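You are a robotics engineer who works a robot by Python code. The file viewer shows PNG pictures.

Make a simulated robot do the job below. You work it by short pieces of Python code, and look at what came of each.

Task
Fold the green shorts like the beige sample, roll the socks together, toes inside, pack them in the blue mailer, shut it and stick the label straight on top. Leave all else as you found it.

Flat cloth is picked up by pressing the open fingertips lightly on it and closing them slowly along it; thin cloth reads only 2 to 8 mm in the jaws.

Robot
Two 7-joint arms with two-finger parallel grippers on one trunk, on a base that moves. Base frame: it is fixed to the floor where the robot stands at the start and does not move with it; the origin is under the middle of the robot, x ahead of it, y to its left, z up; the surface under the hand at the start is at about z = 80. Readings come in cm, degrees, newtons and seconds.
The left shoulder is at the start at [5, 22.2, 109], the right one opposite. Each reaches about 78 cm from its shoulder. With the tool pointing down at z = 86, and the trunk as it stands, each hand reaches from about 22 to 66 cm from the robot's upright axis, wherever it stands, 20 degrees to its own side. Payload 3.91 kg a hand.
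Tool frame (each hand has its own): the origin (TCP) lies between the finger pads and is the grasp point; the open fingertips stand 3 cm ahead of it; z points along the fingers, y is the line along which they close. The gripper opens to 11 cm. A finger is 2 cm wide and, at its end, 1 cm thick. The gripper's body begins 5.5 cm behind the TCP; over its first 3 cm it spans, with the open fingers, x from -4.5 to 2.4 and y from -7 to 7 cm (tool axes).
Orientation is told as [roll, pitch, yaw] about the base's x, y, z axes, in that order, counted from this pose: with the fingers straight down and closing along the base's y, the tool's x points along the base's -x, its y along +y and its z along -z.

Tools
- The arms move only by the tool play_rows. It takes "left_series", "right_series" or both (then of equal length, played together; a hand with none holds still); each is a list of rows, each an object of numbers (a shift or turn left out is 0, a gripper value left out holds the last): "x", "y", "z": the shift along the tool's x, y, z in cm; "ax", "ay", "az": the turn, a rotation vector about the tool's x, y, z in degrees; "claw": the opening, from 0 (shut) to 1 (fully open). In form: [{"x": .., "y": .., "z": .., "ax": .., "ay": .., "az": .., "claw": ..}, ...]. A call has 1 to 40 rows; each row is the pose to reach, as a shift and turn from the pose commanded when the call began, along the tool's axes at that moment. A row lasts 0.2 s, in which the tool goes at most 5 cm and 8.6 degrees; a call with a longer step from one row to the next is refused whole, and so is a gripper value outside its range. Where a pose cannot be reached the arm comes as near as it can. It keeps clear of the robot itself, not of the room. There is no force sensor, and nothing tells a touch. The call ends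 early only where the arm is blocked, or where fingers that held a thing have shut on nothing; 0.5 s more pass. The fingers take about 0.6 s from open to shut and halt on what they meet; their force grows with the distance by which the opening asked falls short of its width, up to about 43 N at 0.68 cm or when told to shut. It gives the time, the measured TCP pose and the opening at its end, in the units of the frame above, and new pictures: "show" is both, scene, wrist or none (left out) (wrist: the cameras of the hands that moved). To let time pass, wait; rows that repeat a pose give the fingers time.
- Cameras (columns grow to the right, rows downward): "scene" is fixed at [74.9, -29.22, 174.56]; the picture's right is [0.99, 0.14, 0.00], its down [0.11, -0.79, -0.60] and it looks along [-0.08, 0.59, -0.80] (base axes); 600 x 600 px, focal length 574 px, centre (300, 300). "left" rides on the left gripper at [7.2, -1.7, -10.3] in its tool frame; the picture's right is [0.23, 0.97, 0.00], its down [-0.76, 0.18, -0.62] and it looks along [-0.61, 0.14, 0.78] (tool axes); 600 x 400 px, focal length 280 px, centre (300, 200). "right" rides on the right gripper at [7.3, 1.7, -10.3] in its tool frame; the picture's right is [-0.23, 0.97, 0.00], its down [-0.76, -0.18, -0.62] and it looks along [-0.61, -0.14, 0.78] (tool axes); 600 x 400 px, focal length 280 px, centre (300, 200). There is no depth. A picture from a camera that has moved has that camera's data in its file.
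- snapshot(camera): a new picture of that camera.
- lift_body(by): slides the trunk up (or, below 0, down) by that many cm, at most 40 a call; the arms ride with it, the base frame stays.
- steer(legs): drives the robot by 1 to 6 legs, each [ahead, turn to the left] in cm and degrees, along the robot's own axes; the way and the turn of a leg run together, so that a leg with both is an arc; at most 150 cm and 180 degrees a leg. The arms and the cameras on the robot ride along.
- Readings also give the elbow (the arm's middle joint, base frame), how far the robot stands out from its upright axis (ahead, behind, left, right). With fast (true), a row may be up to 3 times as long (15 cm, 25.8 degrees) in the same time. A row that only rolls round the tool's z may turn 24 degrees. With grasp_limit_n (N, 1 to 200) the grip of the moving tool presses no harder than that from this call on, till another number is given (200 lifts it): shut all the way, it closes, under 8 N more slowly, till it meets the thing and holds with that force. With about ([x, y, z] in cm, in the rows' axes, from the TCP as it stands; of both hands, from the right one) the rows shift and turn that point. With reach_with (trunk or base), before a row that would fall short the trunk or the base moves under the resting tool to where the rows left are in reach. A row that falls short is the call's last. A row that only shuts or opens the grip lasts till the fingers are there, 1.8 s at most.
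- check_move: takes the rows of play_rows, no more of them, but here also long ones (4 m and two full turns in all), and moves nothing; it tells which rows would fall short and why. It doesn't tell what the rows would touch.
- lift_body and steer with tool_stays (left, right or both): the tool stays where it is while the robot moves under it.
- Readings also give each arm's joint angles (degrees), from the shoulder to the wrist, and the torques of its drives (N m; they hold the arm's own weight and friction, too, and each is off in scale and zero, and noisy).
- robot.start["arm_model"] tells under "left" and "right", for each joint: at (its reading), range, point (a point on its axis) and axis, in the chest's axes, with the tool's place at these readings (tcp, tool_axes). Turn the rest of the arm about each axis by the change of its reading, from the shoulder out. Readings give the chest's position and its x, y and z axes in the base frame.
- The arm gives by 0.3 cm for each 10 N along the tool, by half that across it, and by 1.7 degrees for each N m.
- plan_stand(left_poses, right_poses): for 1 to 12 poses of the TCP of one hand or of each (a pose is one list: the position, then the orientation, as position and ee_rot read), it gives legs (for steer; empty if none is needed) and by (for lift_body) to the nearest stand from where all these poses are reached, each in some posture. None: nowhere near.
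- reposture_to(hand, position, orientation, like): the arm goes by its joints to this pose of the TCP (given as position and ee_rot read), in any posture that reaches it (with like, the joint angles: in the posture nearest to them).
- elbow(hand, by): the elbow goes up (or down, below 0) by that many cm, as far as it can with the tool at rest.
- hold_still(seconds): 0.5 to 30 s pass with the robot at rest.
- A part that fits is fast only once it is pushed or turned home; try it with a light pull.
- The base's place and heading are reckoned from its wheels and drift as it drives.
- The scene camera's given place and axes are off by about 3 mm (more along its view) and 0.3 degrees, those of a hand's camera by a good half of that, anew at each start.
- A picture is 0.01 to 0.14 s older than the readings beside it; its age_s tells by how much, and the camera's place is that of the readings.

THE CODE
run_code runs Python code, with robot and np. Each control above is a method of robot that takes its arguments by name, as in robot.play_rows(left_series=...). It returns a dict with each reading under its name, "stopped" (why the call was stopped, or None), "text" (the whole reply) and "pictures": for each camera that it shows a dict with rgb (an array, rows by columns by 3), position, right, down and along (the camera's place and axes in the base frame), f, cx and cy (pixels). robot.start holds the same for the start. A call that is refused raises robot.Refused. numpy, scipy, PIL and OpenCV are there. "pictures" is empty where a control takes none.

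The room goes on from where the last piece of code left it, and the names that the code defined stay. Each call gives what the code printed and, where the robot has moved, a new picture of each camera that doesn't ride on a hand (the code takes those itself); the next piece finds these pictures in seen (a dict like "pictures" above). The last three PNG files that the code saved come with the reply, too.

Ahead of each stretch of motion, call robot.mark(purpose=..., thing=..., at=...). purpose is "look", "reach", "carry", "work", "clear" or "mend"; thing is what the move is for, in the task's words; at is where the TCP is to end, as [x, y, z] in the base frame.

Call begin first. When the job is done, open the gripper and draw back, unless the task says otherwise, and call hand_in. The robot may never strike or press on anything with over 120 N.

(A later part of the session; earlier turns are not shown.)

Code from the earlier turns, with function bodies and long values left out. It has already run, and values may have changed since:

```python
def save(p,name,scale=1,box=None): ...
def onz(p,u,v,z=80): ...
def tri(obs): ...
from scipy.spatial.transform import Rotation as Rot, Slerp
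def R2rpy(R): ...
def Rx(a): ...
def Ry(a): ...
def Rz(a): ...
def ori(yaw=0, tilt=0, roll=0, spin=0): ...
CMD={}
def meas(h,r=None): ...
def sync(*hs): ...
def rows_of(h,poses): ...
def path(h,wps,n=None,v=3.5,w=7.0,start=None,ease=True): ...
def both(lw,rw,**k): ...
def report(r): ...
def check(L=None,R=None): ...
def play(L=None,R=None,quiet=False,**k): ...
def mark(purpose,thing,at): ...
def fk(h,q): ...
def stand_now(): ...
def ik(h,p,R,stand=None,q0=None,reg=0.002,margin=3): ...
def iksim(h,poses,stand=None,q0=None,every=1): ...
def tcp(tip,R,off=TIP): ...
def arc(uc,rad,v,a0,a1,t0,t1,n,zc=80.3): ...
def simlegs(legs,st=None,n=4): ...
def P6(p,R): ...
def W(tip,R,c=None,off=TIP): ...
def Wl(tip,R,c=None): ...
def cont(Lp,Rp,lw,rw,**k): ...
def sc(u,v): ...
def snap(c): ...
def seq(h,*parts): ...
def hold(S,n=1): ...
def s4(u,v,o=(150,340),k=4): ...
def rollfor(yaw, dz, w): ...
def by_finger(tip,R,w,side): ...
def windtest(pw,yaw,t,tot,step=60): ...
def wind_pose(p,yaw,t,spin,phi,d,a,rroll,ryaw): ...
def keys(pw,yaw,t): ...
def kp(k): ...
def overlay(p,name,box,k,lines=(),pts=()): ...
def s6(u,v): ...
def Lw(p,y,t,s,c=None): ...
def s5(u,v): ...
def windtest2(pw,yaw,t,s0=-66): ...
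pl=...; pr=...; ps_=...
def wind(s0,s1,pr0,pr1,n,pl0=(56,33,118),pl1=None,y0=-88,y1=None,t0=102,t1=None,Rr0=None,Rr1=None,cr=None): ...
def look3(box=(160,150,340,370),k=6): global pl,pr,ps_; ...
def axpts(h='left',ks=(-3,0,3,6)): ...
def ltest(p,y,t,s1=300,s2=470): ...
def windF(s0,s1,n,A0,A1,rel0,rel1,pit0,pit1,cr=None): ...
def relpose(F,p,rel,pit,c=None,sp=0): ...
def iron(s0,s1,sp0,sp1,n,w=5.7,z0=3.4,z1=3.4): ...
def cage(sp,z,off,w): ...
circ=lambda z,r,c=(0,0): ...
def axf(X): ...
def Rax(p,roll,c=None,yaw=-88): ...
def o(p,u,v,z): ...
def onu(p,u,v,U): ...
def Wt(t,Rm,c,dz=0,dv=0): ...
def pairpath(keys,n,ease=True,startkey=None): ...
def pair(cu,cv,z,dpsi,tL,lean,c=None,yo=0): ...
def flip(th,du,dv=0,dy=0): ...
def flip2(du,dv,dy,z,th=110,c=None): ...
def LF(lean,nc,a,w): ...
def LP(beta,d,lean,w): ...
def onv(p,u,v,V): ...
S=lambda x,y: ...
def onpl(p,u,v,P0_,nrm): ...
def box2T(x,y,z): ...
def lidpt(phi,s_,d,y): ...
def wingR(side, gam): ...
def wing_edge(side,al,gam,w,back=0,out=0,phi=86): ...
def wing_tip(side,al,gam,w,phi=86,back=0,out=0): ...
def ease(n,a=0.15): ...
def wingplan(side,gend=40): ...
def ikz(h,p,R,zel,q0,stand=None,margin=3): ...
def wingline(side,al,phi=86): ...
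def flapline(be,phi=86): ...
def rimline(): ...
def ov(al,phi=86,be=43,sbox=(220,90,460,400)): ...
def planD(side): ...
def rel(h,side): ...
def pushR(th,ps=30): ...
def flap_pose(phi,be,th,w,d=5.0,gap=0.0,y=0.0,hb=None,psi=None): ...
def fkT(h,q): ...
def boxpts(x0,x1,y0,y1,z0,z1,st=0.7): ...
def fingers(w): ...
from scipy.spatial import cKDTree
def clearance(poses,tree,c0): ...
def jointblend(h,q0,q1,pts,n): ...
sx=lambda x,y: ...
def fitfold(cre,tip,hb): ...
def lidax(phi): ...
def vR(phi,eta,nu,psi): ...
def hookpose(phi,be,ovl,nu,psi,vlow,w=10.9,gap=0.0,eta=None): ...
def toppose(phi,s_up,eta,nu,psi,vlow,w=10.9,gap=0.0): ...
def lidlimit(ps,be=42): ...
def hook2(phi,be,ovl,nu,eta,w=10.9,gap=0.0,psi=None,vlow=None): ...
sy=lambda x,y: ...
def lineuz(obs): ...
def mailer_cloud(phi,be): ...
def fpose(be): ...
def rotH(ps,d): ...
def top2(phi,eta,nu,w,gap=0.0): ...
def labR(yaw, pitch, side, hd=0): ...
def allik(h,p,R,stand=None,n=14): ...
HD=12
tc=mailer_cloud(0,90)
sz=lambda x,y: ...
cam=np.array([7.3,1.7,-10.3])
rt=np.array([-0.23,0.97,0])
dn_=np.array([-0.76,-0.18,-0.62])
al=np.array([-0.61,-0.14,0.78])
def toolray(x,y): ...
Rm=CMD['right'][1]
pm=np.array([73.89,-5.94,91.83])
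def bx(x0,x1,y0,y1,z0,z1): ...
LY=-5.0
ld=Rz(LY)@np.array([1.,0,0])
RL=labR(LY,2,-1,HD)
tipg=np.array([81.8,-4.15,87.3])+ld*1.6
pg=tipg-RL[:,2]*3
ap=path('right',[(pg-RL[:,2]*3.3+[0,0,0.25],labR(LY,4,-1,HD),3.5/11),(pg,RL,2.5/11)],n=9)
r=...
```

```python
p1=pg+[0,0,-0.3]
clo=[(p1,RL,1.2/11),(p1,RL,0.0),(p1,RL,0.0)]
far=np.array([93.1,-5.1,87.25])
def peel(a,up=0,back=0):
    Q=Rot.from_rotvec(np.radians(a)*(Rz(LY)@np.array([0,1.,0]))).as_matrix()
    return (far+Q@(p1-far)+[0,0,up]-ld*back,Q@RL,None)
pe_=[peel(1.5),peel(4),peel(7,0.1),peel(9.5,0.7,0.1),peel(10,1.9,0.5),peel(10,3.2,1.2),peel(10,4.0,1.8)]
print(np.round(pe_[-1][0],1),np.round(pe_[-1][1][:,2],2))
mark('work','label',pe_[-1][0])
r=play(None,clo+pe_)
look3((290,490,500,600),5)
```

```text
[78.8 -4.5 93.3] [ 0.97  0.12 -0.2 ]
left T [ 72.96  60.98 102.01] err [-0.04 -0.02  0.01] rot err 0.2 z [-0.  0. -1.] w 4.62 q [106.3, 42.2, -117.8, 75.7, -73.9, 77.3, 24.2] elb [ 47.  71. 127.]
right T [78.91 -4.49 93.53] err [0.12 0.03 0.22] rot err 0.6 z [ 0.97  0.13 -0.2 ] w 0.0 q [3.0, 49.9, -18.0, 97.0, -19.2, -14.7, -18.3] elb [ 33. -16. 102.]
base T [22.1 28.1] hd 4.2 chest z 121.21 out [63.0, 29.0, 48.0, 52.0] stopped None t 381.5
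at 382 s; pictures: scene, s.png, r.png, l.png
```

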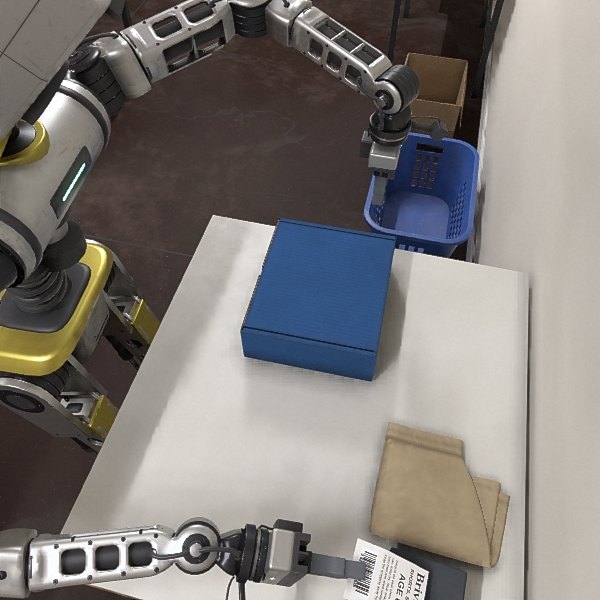

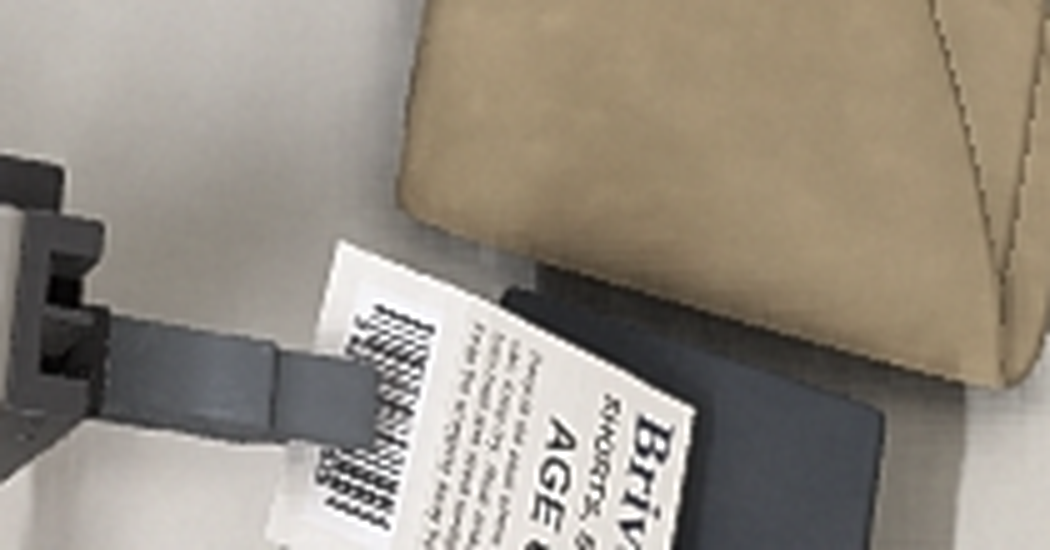

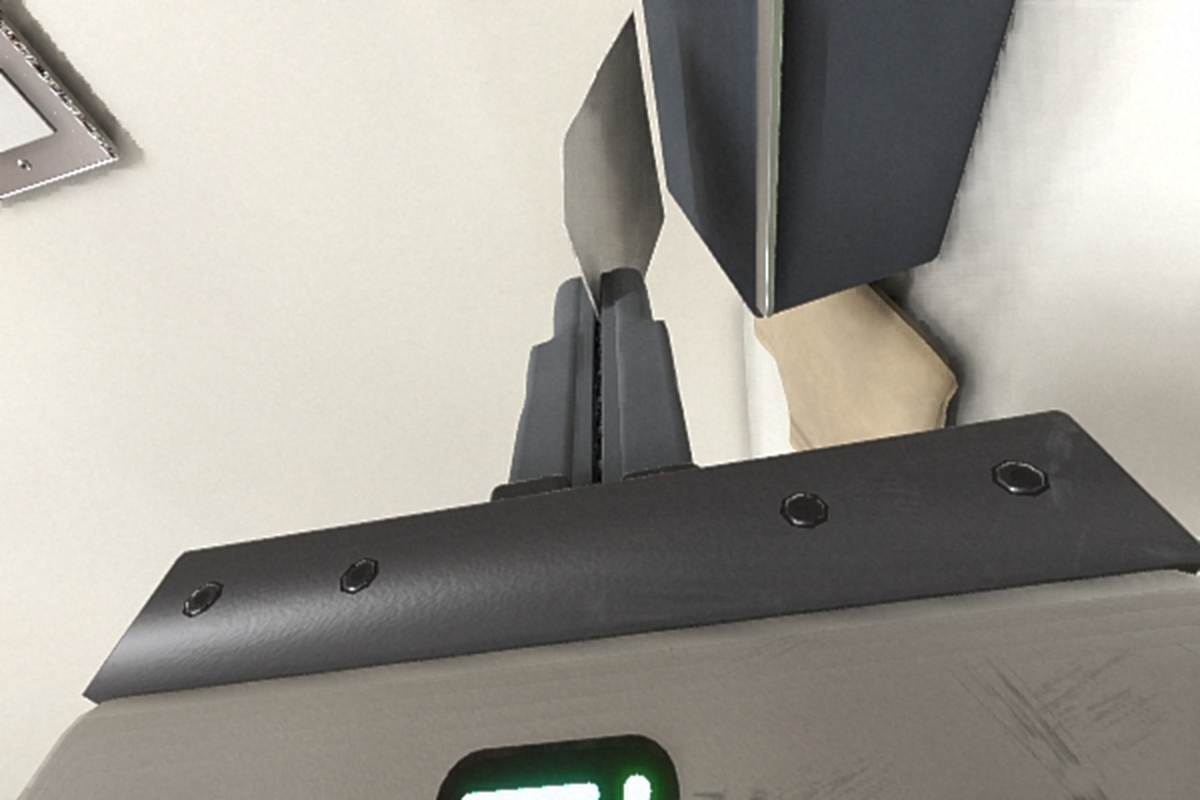

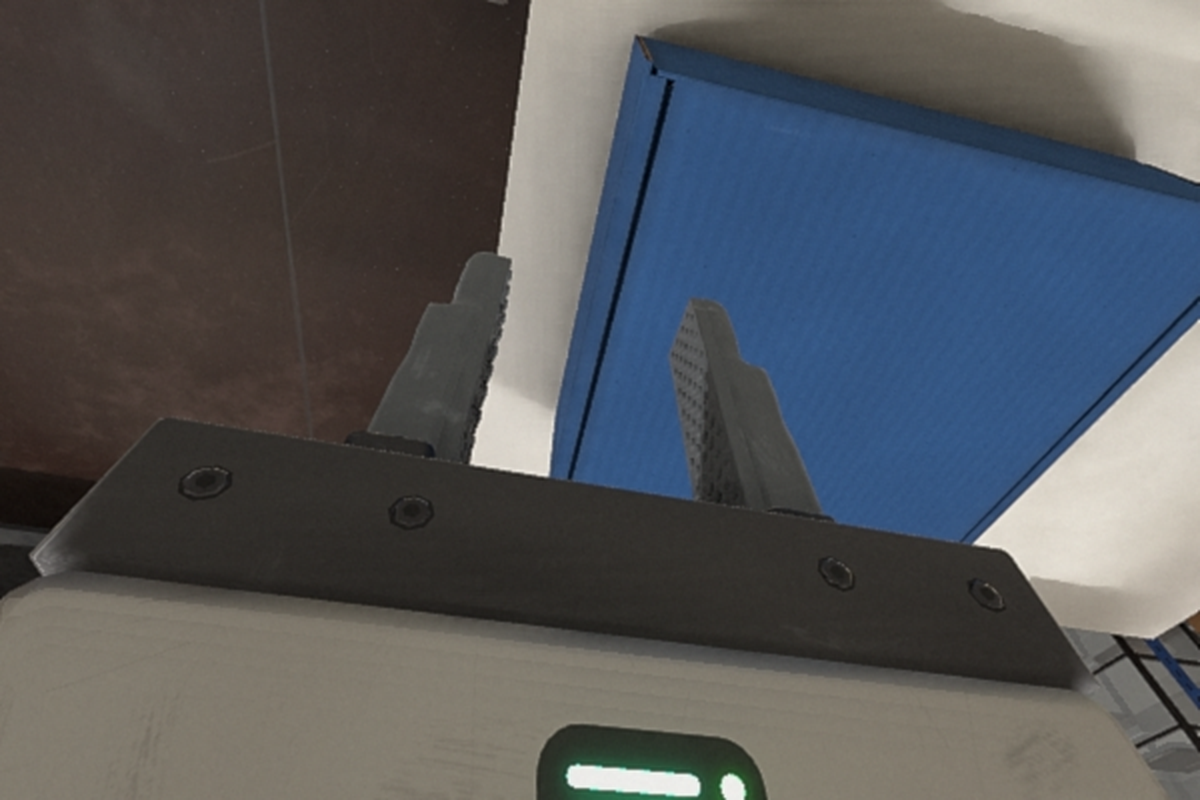

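```python
sw=lambda x,y:(290+x/5,490+y/5)
pm,Rm=meas('right');tipm=pm+Rm[:,2]*3
FLc,e1=tri([(pr,664/2,216/2),(ps_,*sw(695,410))]);NL,e2=tri([(pr,599/2,318/2),(ps_,*sw(338,240))])
Lf=Rz(LY).T
print(FLc,e1,NL,e2,'tip',tipm);print('rel',Lf@(FLc-tipm),Lf@(NL-tipm))
print('near edge dir',onz(ps_,*sw(338,240),NL[2])-onz(ps_,*sw(268,540),NL[2]),'far edge dir',onz(ps_,*sw(695,410),FLc[2])-onz(ps_,*sw(668,548),FLc[2]))
BY=1.45;bd=Rz(BY)@np.array([1.,0,0]);bn=Rz(BY)@np.array([0,1.,0]);LC=np.array([65.3,45.85,89.2])
def lpose(dist,h,pitch,yaw=None,dv=0):
    R=labR(BY if yaw is None else yaw,pitch,-1,HD);t=LC+bd*(5.75-dist)+bn*dv+[0,0,h];return (t-R[:,2]*3,R,None)
hov=lpose(8.8,5.8,12)
car=path('right',[(np.array([72,12,97.]),labR(-2,12,-1,HD),None),(hov[0]+[1.5,-10,1.5],hov[1],None),hov],v=3.2)
rest=[lpose(8.8,4.3,12),lpose(9.3,2.8,18),lpose(9.55,1.7,24),lpose(13,2,24)]
print(len(car),[clearance([p],tc,0)[0] for p in [hov]+rest])
check(None,car+rest);iksim('right',car+rest,every=4)
```

```text
[90.93544074 -0.87654667 88.73188609] [0.07, 0.07] [81.47648921 -1.67227052 93.42831133] [1.92, 1.92] tip [81.82652747 -4.1071216  92.93226055]
rel [ 8.79268795  4.01217572 -4.20037446] [-0.56091751  2.39507788  0.49605079]
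near edge dir [0.40148448 7.59437894 0.        ] far edge dir [0.32820889 3.60378545 0.        ]
22 [(0.7, 4.8, 89.8), (0.4, 3.3, 88.3), (0.9, 1.8, 87.8), (1.2, 0.7, 87.7), (4.5, 1.0, 88.0)]
every row is in reach
right 0 [78.7 -4.2 93.4] [  3  50 -18  98 -19 -15 -18] 0.0 0.0 elb [ 33. -16. 102.] wr [60. -7. 97.]
right 4 [75.7  3.3 95.7] [  2  47 -22 111 -20 -29 -22] 0.0 0.0 elb [ 33. -15. 101.] wr [ 57.   0. 100.]
right 8 [70.9 14.4 97. ] [  3  35 -33 123 -27 -45 -29] 0.0 0.0 elb [ 33. -10.  96.] wr [ 53.  11. 101.]
right 12 [64.8 25.3 97.1] [  1  18 -46 124 -43 -55 -34] 0.0 0.0 elb [31. -1. 93.] wr [ 47.  21. 101.]
right 16 [60.6 36.6 97. ] [  1   0 -58 113 -59 -60 -33] 0.0 0.0 elb [30.  8. 91.] wr [ 43.  32. 101.]
right 20 [59.4 44.7 95.7] [  3 -12 -63  96 -67 -61 -26] 0.0 0.0 elb [31. 14. 93.] wr [ 41.  40. 100.]
right 24 [58.8 45.1 92.1] [  1 -14 -60  94 -57 -63 -31] 0.0 0.0 elb [30. 15. 93.] wr [ 42.  41. 100.]
right 25 [55.4 45.  92.4] [ -3 -13 -64  98 -61 -66 -30] 0.0 0.0 elb [28. 15. 93.] wr [ 39.  41. 100.]
at 382 s; pictures: scene
```

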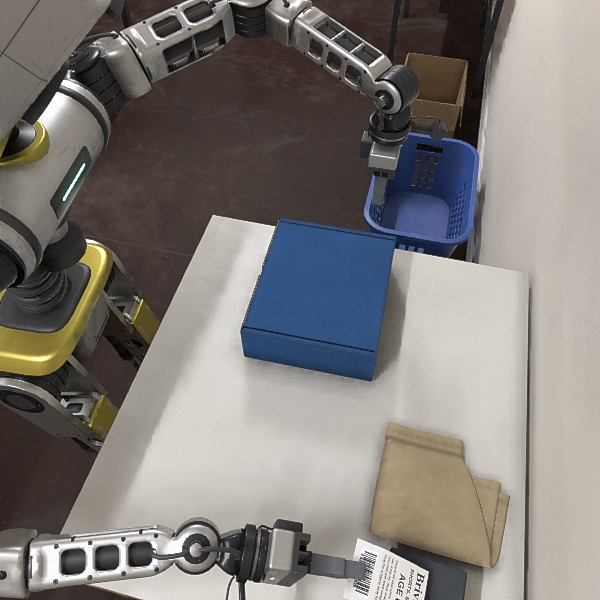

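```python
hov=lpose(8.7,5.9,14)
car=path('right',[(np.array([72,12,97.]),labR(-2,12,-1,HD),None),(hov[0]+[1.2,-10,1.7],hov[1],None),hov],v=3.2)
r=check(None,car)
if 'every row' in r['text']:
    mark('carry','label',hov[0])
    r=play(None,car)
    look3((230,200,410,380),6)
```

```text
every row is in reach
left T [ 72.96  60.98 101.98] err [-0.04 -0.02 -0.02] rot err 0.2 z [-0.  0. -1.] w 4.62 q [106.2, 42.2, -117.8, 75.7, -73.9, 77.3, 24.3] elb [ 47.  71. 127.]
right T [59.29 45.02 95.73] err [-0.23 -0.06 -0.08] rot err 0.7 z [ 0.94  0.24 -0.23] w 0.0 q [22.2, -6.4, -78.7, 95.9, -51.2, -78.9, -16.7] elb [40. 12. 94.]
base T [22.1 28.1] hd 4.2 chest z 121.24 out [63.0, 29.0, 48.0, 29.0] stopped None t 386.6
at 387 s; pictures: scene, s.png, r.png, l.png
```

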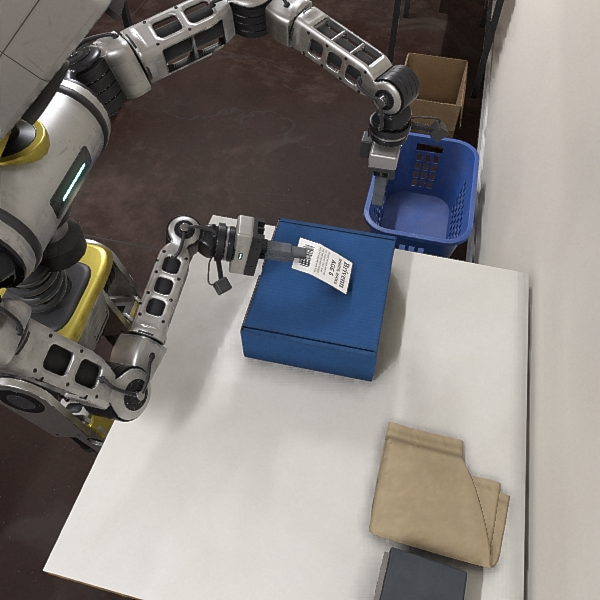

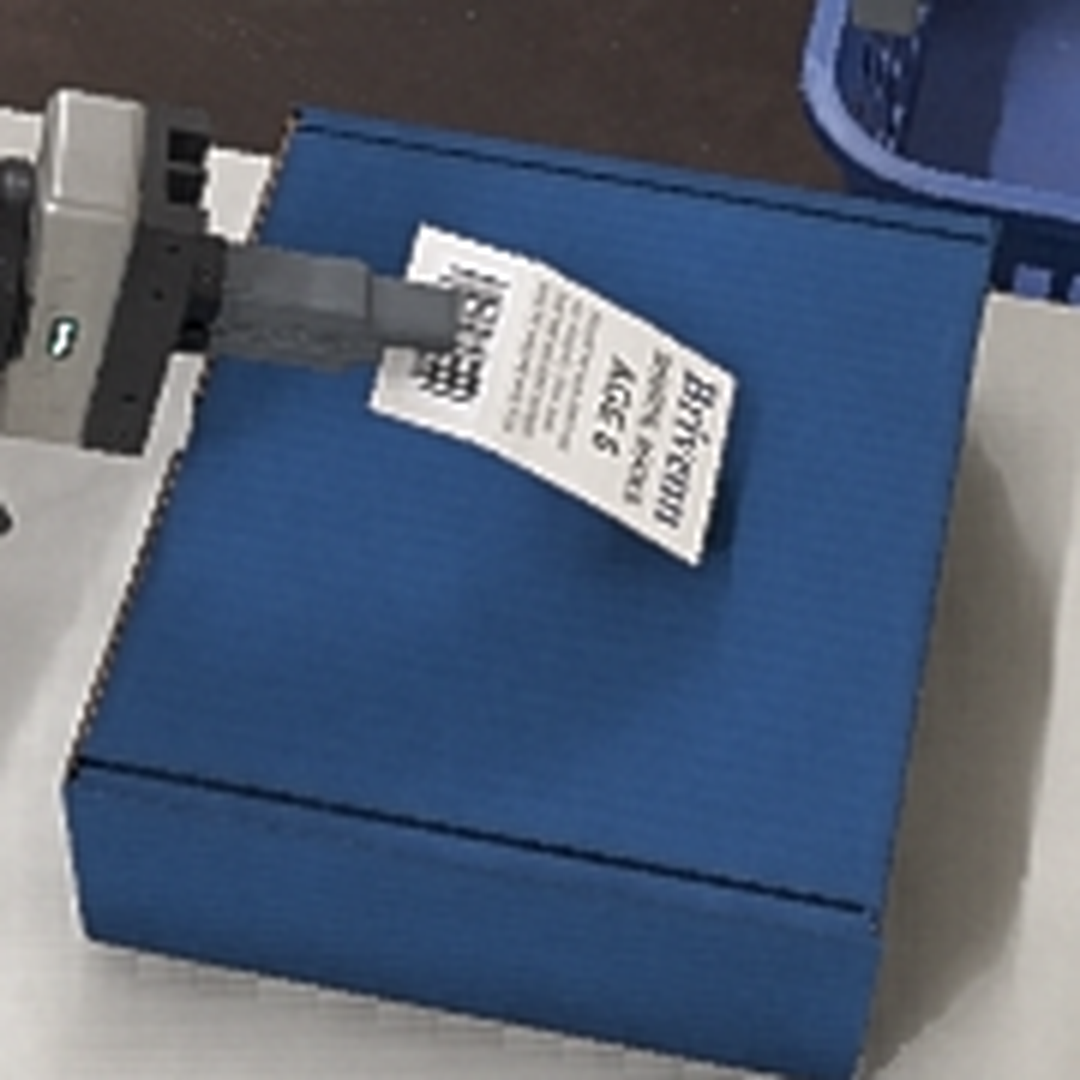

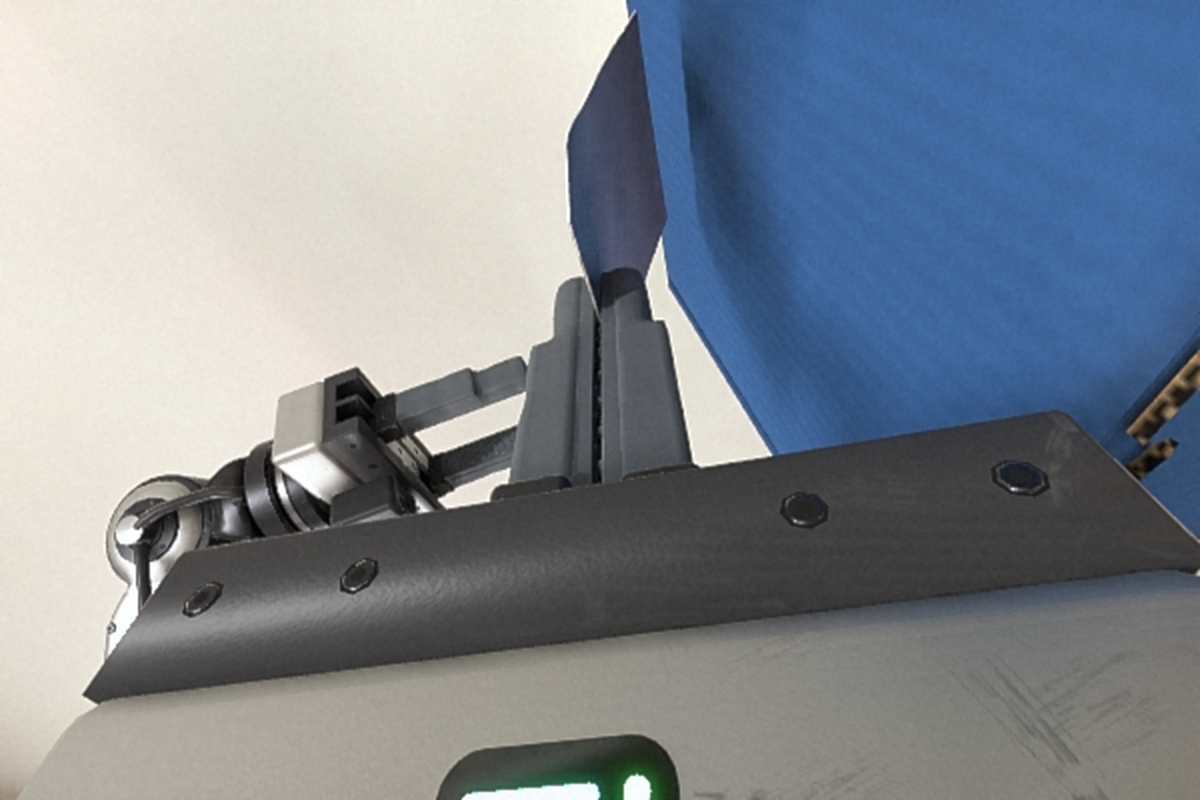

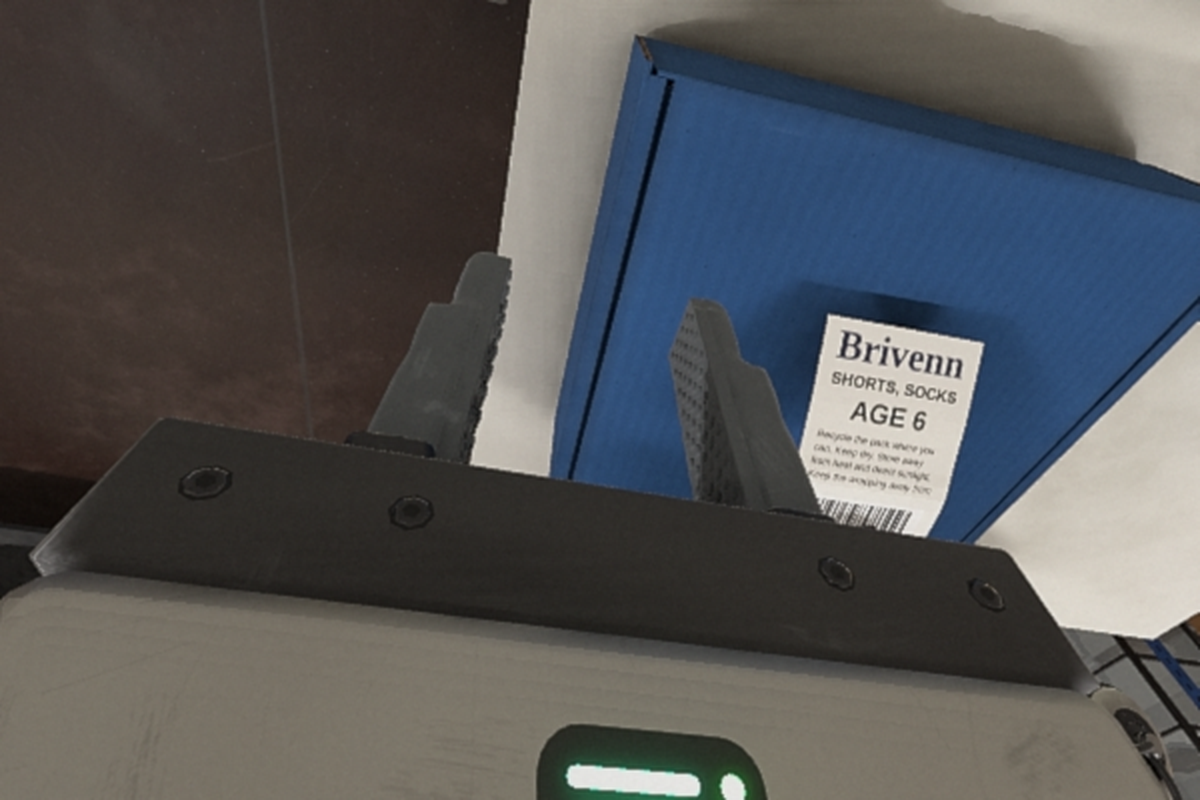

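```python
s6=lambda x,y:(230+x/6,200+y/6)
A_,e1=tri([(pr,667/2,220/2),(ps_,*s6(738,376)),(pl,828/2,314/2)]);B_,e2=tri([(pr,636/2,10/2),(ps_,*s6(697,567)),(pl,983/2,342/2)])
print(A_,e1,B_,e2);d=A_-B_;print('far edge',np.linalg.norm(d),np.degrees(np.arctan2(-d[0],d[1])))
zf=(A_[2]+B_[2])/2
for nm,p,a,b in (('scene',ps_,s6(738,376),s6(697,567)),('left',pl,(414,157),(491.5,171))):
    d=onz(p,*a,zf)-onz(p,*b,zf);print(nm,np.degrees(np.arctan2(-d[0],d[1])))
a,b=onz(ps_,*s6(420,225),95.4),onz(ps_,*s6(370,407),95.4);d=a-b;print('near edge',a,b,np.degrees(np.arctan2(-d[0],d[1])))
a,b=onz(pl,680/2,79/2,89.2),onz(pl,1198/2,201/2,89.2);d=a-b;print('hinge by left',a,b,np.degrees(np.arctan2(-d[0],d[1])))
pm,Rm=meas('right');print(pm+Rm[:,2]*3)
```

```text
[70.42029404 50.09384117 90.55217416] [0.14, 0.11, 0.05] [70.61970613 42.33639547 90.48337607] [0.12, 0.06, 0.09]
far edge 7.760313276938616 1.4725150288074145
scene 1.5917584489259176
left 1.8728765545180566
near edge [60.02578677 49.78162501 95.4       ] [60.35877366 42.21201552 95.4       ] 2.518815671491675
hinge by left [77.4330758  59.07210585 89.2       ] [77.98706647 37.04226964 89.2       ] 1.4405299475947781
[62.11816449 45.73348445 95.03027822]
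at 387 s; pictures: none, as the robot has not moved
```

```python
BODY=np.vstack([boxpts(-2.4,2.4,-5.7,5.7,-12,-5.5),boxpts(-4.7,-2.4,-2.8,2.8,-12,-5.8),boxpts(2.4,9.7,-3.5,3.5,-12.5,-9),boxpts(-4.5,4.5,-4.5,4.5,-24,-12,1.5)])
HB=np.array([77.8,45.8,89.0]);YB=1.45
tc=cKDTree((boxpts(-24.35,0.05,-14.3,14.3,-9,0.2,0.3))@Rz(1.45).T+HB)
LC=np.array([65.3+0.23,45.65,89.2+0.05])
kk=np.array([(8.4,5.3,14),(8.4,4.55,14),(8.9,3.8,16),(9.25,3.0,18.5),(9.45,2.25,21.5),(9.53,1.7,24)])
lay=path('right',[lpose(*k) for k in kk],n=10)
print([c[:2] for c in clearance(lay,tc,0)])
RBl=ori(1.45,0,0,180)
PP=np.array([69.2,46.0,92.2])
lp=path('left',[(np.array([71.5,52,99.5]),RBl,None),(PP+[0.1,0.3,3.2],RBl,None)],n=10)
lp+=[(PP+[0,0,z],RBl,None) for z in (2.2,1.1,0.4,0.05,-0.1)]
r=check(lp,lay+[lay[-1]]*5)
if 'every row' in r['text']:
    mark('carry','label',lay[-1][0])
    r=play(lp,lay)
    print(r['left_joint torques'])
    look3((230,200,410,380),6)
```

```text
[(2.1, 4.8), (1.7, 4.3), (0.9, 3.5), (0.6, 2.9), (0.6, 2.4), (0.7, 1.9), (0.9, 1.5), (0.9, 1.1), (0.9, 0.8), (1.0, 0.8)]
every row is in reach
left T [69.13 46.01 92.15] err [-0.07  0.01  0.05] rot err 0.2 z [-0.  0. -1.] w 4.62 q [96.6, 28.3, -119.2, 87.3, -82.3, 64.5, 52.9] elb [ 51.  65. 123.]
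right T [58.91 44.74 92.11] err [-0.18 -0.12 -0.03] rot err 0.7 z [ 0.89  0.23 -0.39] w 0.0 q [21.2, -6.0, -77.2, 95.0, -42.6, -79.4, -16.3] elb [39. 12. 94.]
base T [22.1 28.1] hd 4.2 chest z 121.23 out [58.0, 29.0, 42.0, 29.0] stopped None t 389.7
[12.96, -0.08, 5.71, -1.15, 0.01, -0.28, 0.12]
at 390 s; pictures: scene, s.png, r.png, l.png
```

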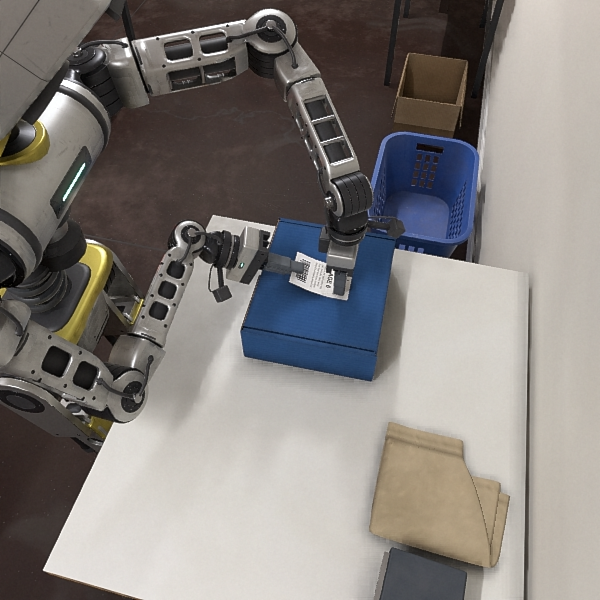

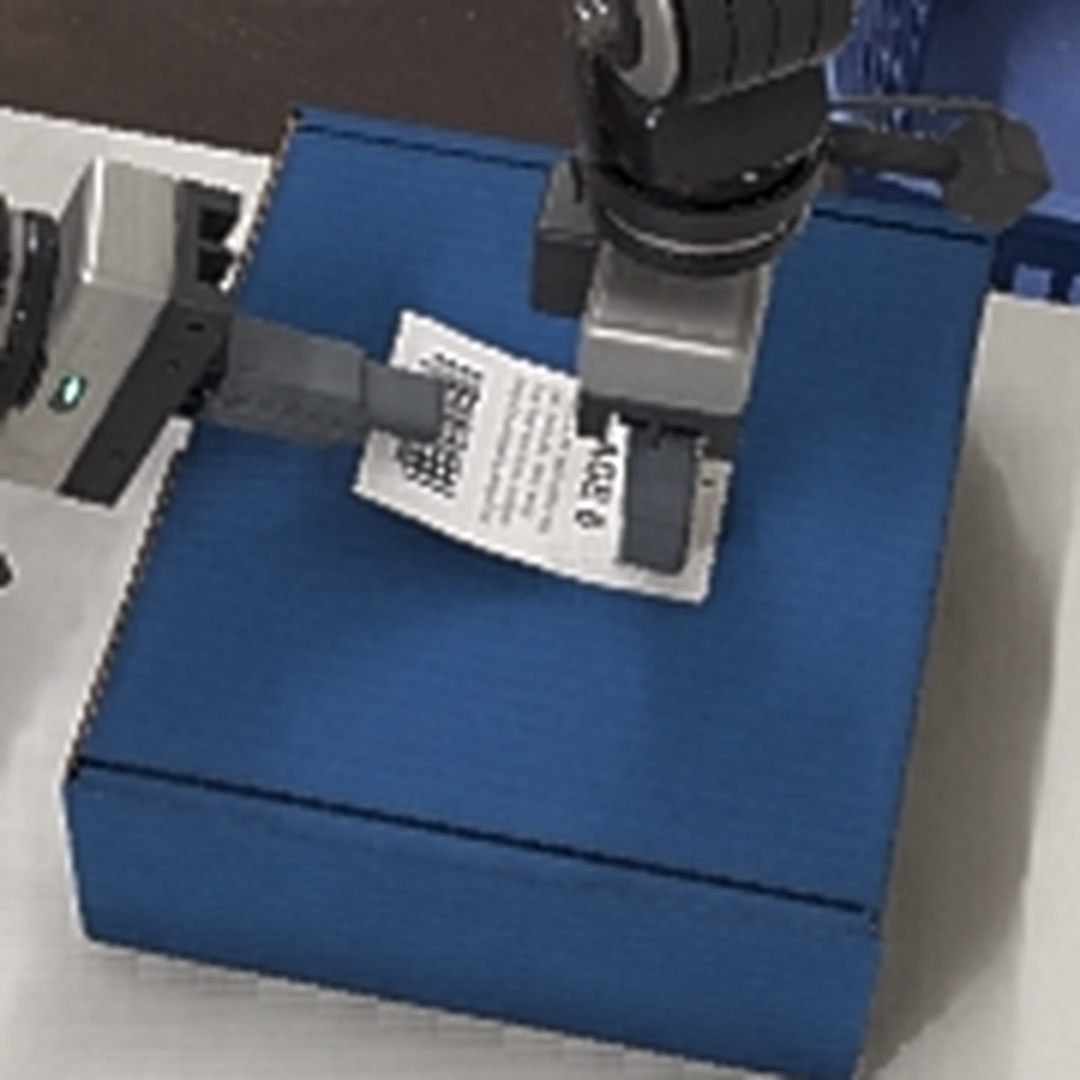

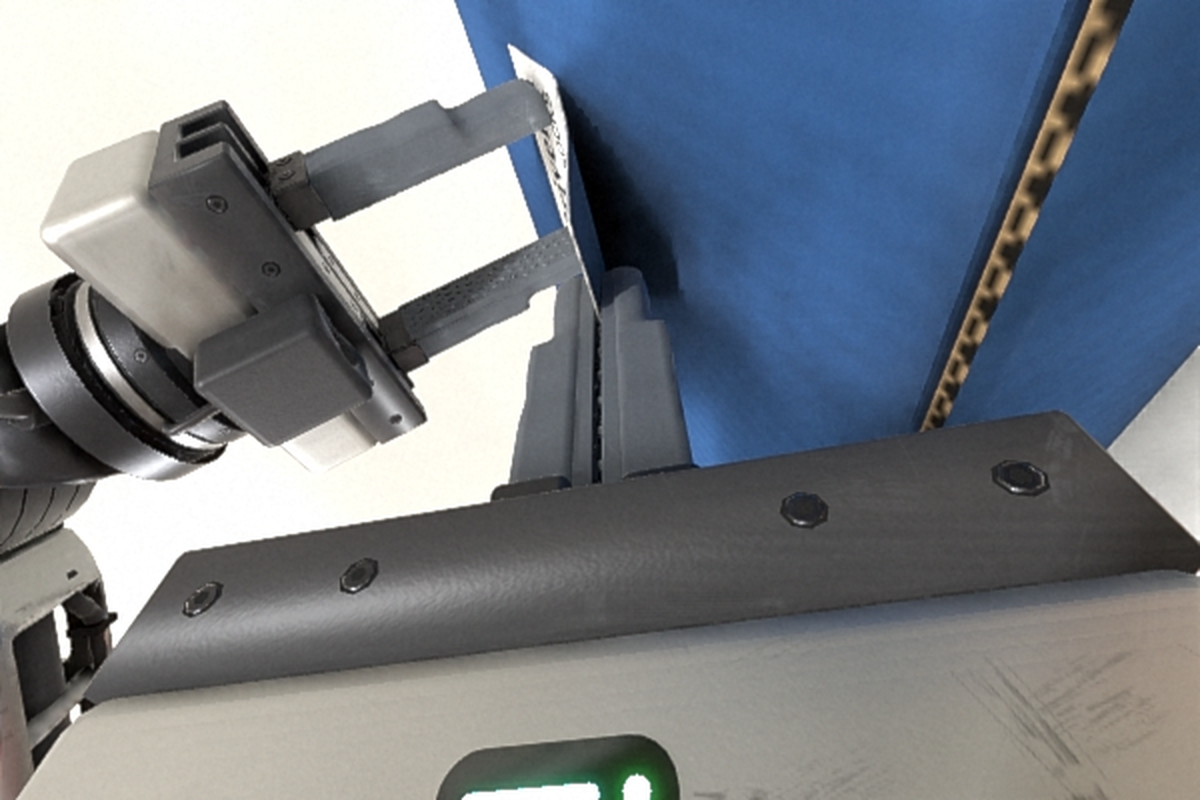

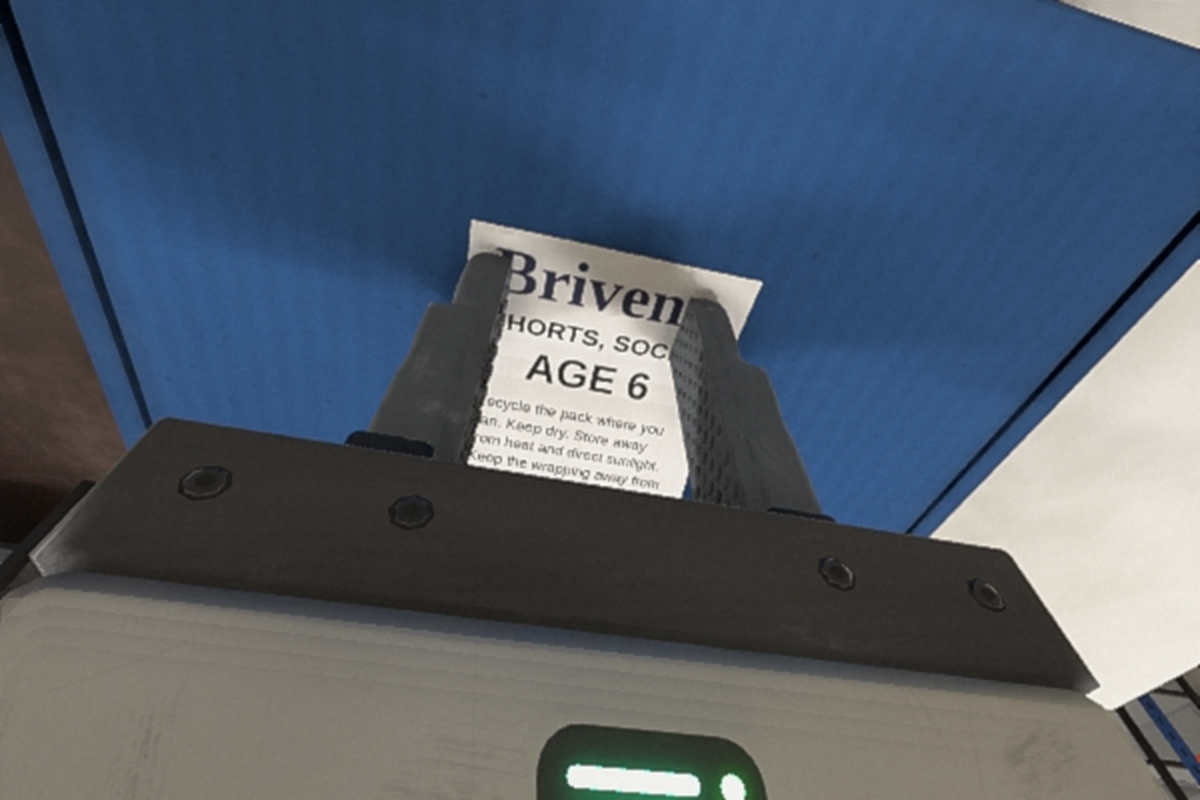

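```python
def wc(ps,c): return (ps[0],ps[1],c)
p,R,_=lay[-1]
out=[(p,R,None),(p+[0,0,0.15],R,1.3/11),(p+[0,0,0.25],R,1.5/11)]
out+=path('right',[(p-bd*2.8+[0,0,0.3],R,1.5/11),(p-bd*6.0+[0,-2.5,2.5],R,2.5/11)],n=8,start=out[-1])
lp2=[(PP+[0,0,-0.22],RBl,None),(PP+[0,0,-0.3],RBl,None)]
r=check(lp2+[lp2[-1]]*(len(out)-2),out)
if 'every row' in r['text']:
    mark('clear','label',out[-1][0])
    r=play(lp2,out)
    print(r['left_joint torques'])
    look3((230,200,410,380),6)
```

```text
every row is in reach
left T [69.12 45.99 92.12] err [-0.08 -0.01  0.22] rot err 0.2 z [-0.  0. -1.] w 4.62 q [97.1, 28.0, -120.1, 87.3, -81.7, 63.9, 52.7] elb [ 51.  65. 124.]
right T [52.89 42.09 94.54] err [-0.2  -0.12 -0.1 ] rot err 0.7 z [ 0.89  0.24 -0.39] w 2.52 q [19.2, -2.3, -84.7, 108.5, -45.0, -90.9, -17.9] elb [38. 10. 93.]
base T [22.1 28.1] hd 4.2 chest z 121.23 out [58.0, 29.0, 42.0, 29.0] stopped None t 392.3
[12.45, 0.43, 4.83, -0.87, 0.03, -0.14, 0.14]
at 392 s; pictures: scene, s.png, r.png, l.png
```

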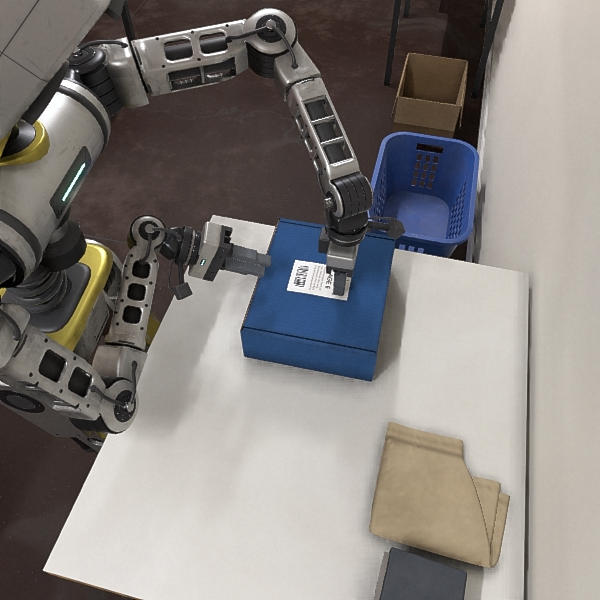

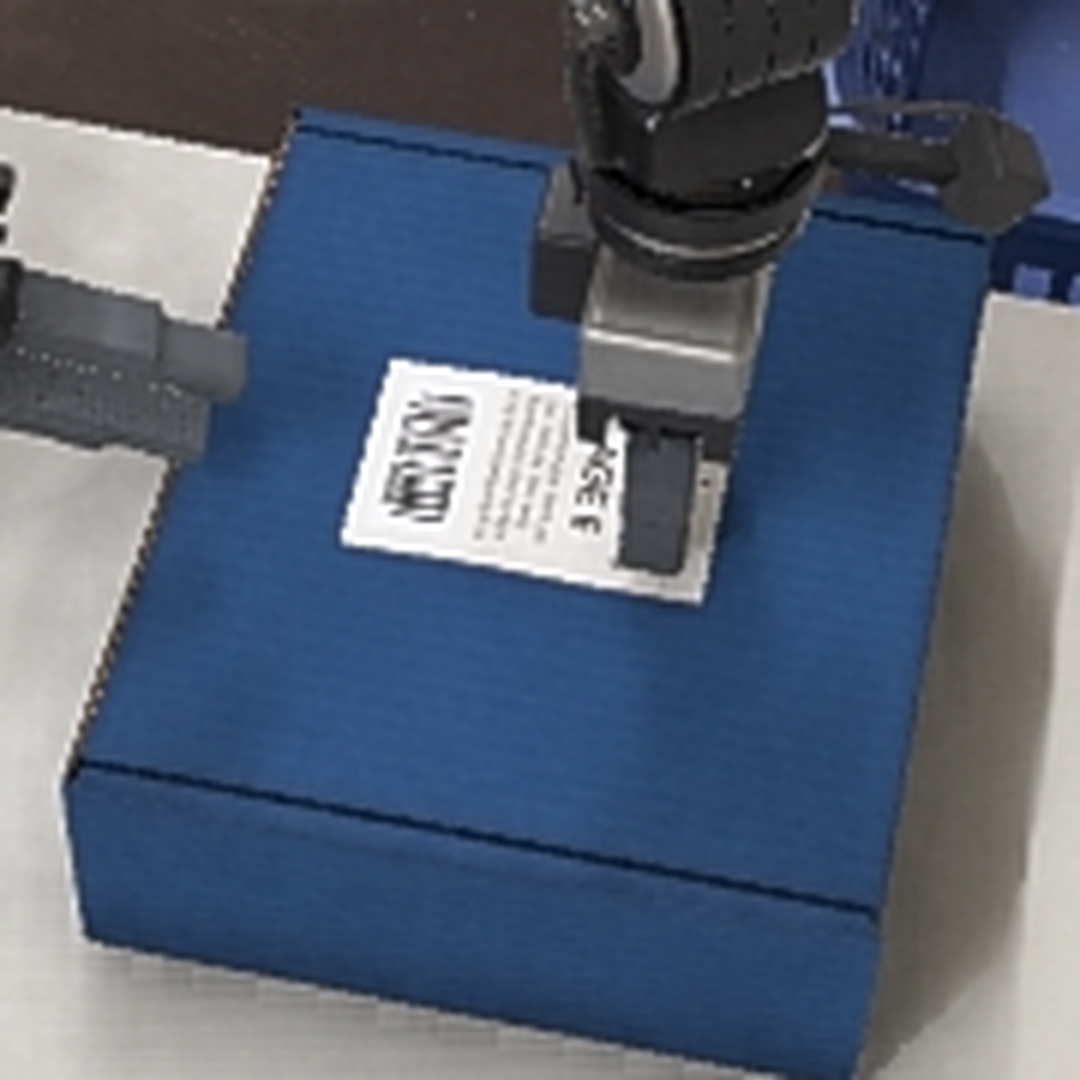

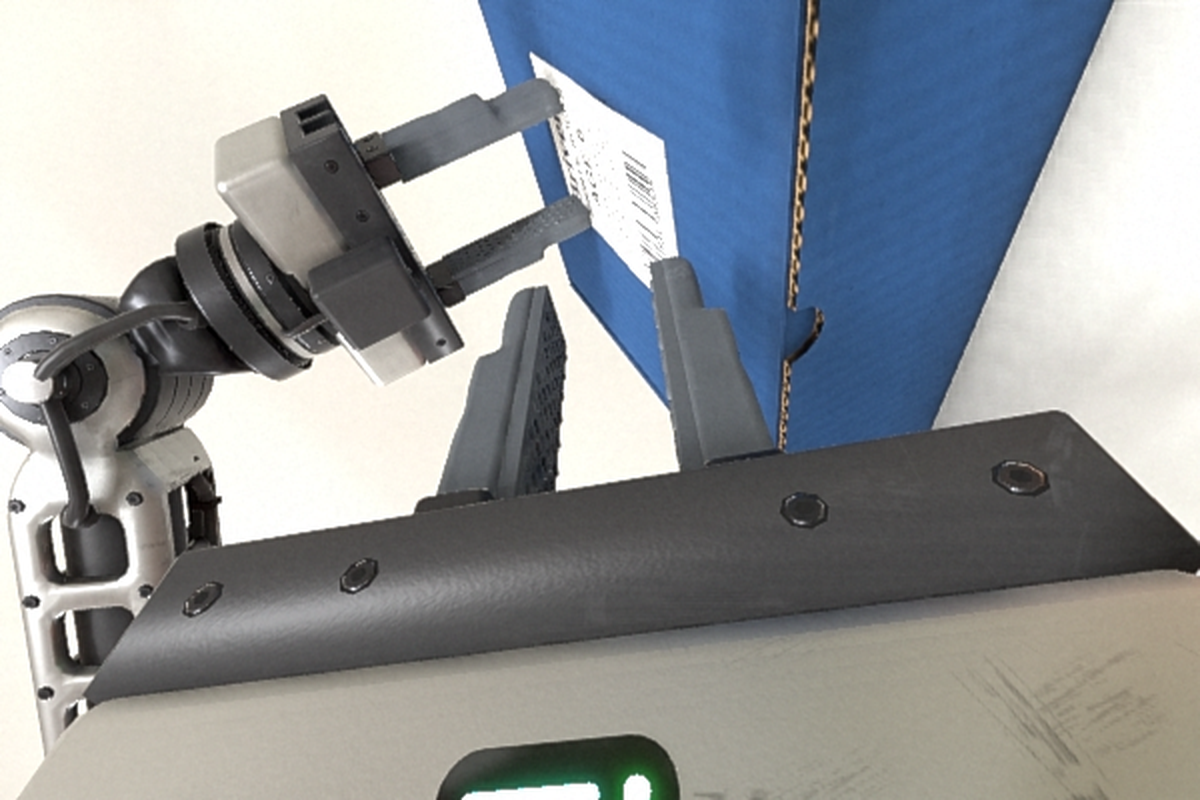

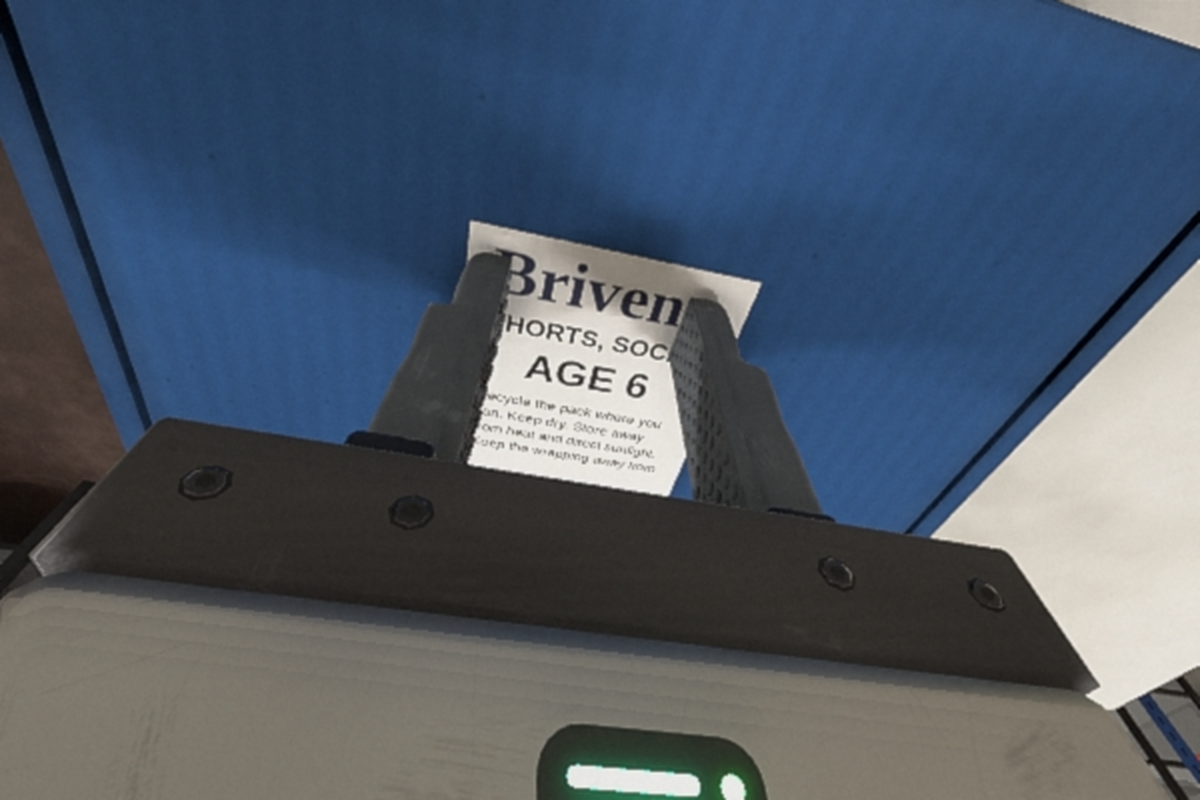

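```python
dab=[];u0=69.2
for u1,z1 in ((66.6,91.88),(63.9,91.86),(61.1,91.84)):
    P=lambda u,z: (np.array([u,46.0+(u-69.2)*np.tan(np.radians(1.45)),z]),RBl,None)
    dab+=[P(u0,92.6),P(u0+(u1-u0)*0.5,93.2),P(u1,92.75),P(u1,92.15),P(u1,z1),P(u1,z1)];u0=u1
p,R=CMD['right']
away=path('right',[(p+[-0.5,-9,2.5],R,6/11),(np.array([56,17,100.]),labR(1.45,24,-1,HD),1.0)],n=15)
r=check(dab,away+[away[-1]]*3)
if 'every row' in r['text']:
    mark('work','label',dab[-1][0])
    r=play(dab,away)
    look3((230,200,410,380),6)
```

```text
right hand would fall short: row 6, 7, 8, 10, 11, 12, 13, 14, 15, 16, 17, 18 (row 6: the arm would meet the robot's body; short by 0.8 cm and 0.0 degrees; the last pose is in reach with the trunk moved by -35.0 cm; with reach_with the robot looks for a place from which the rows are in reach)
at 392 s; pictures: scene
```

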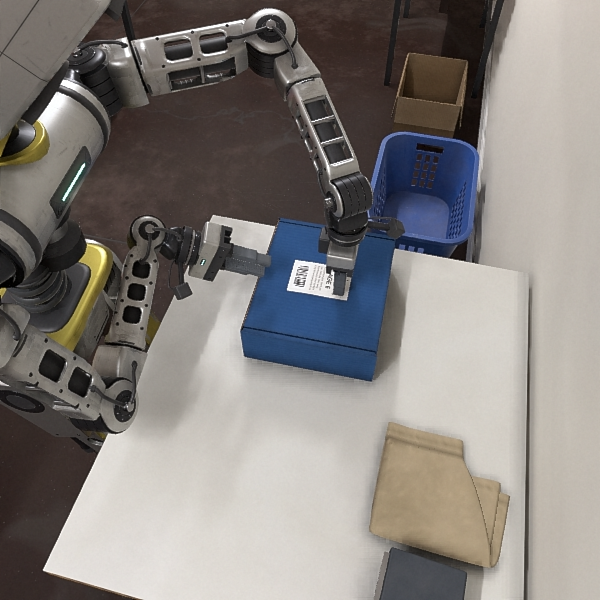

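```python
away=path('right',[(np.array([56.5,33,98.]),R,6/11),(np.array([66,16,98.5]),labR(1.45,22,-1,HD),1.0)],n=14)
print([c[:2] for c in clearance(away,tc,.3)])
r=check(dab,away+[away[-1]]*4)
if 'every row' in r['text']:
    mark('work','label',dab[-1][0])
    r=play(dab,away)
    look3((230,200,410,380),6)
```

```text
[(7.5, 2.2), (7.4, 2.6), (7.3, 3.3), (7.2, 3.8), (7.0, 3.9), (7.0, 3.7), (6.9, 3.7), (7.2, 4.5), (8.4, 6.1), (10.1, 8.1), (12.0, 10.2), (13.7, 12.2), (14.6, 13.4), (15.0, 13.8)]
every row is in reach
left T [61.08 45.79 91.98] err [-0.02 -0.01  0.14] rot err 0.1 z [ 0.  0. -1.] w 4.62 q [101.3, 34.8, -124.3, 108.6, -89.8, 60.9, 68.0] elb [ 49.  68. 125.]
right T [65.95 15.94 98.59] err [-0.05 -0.06  0.09] rot err 0.6 z [ 0.9   0.23 -0.37] w 10.88 q [24.6, 52.9, -59.3, 135.2, -15.7, -64.1, -13.8] elb [ 39. -16. 104.]
base T [22.1 28.1] hd 4.2 chest z 121.17 out [50.0, 29.0, 45.0, 52.0] stopped None t 396.0
at 396 s; pictures: scene, s.png, r.png, l.png
```

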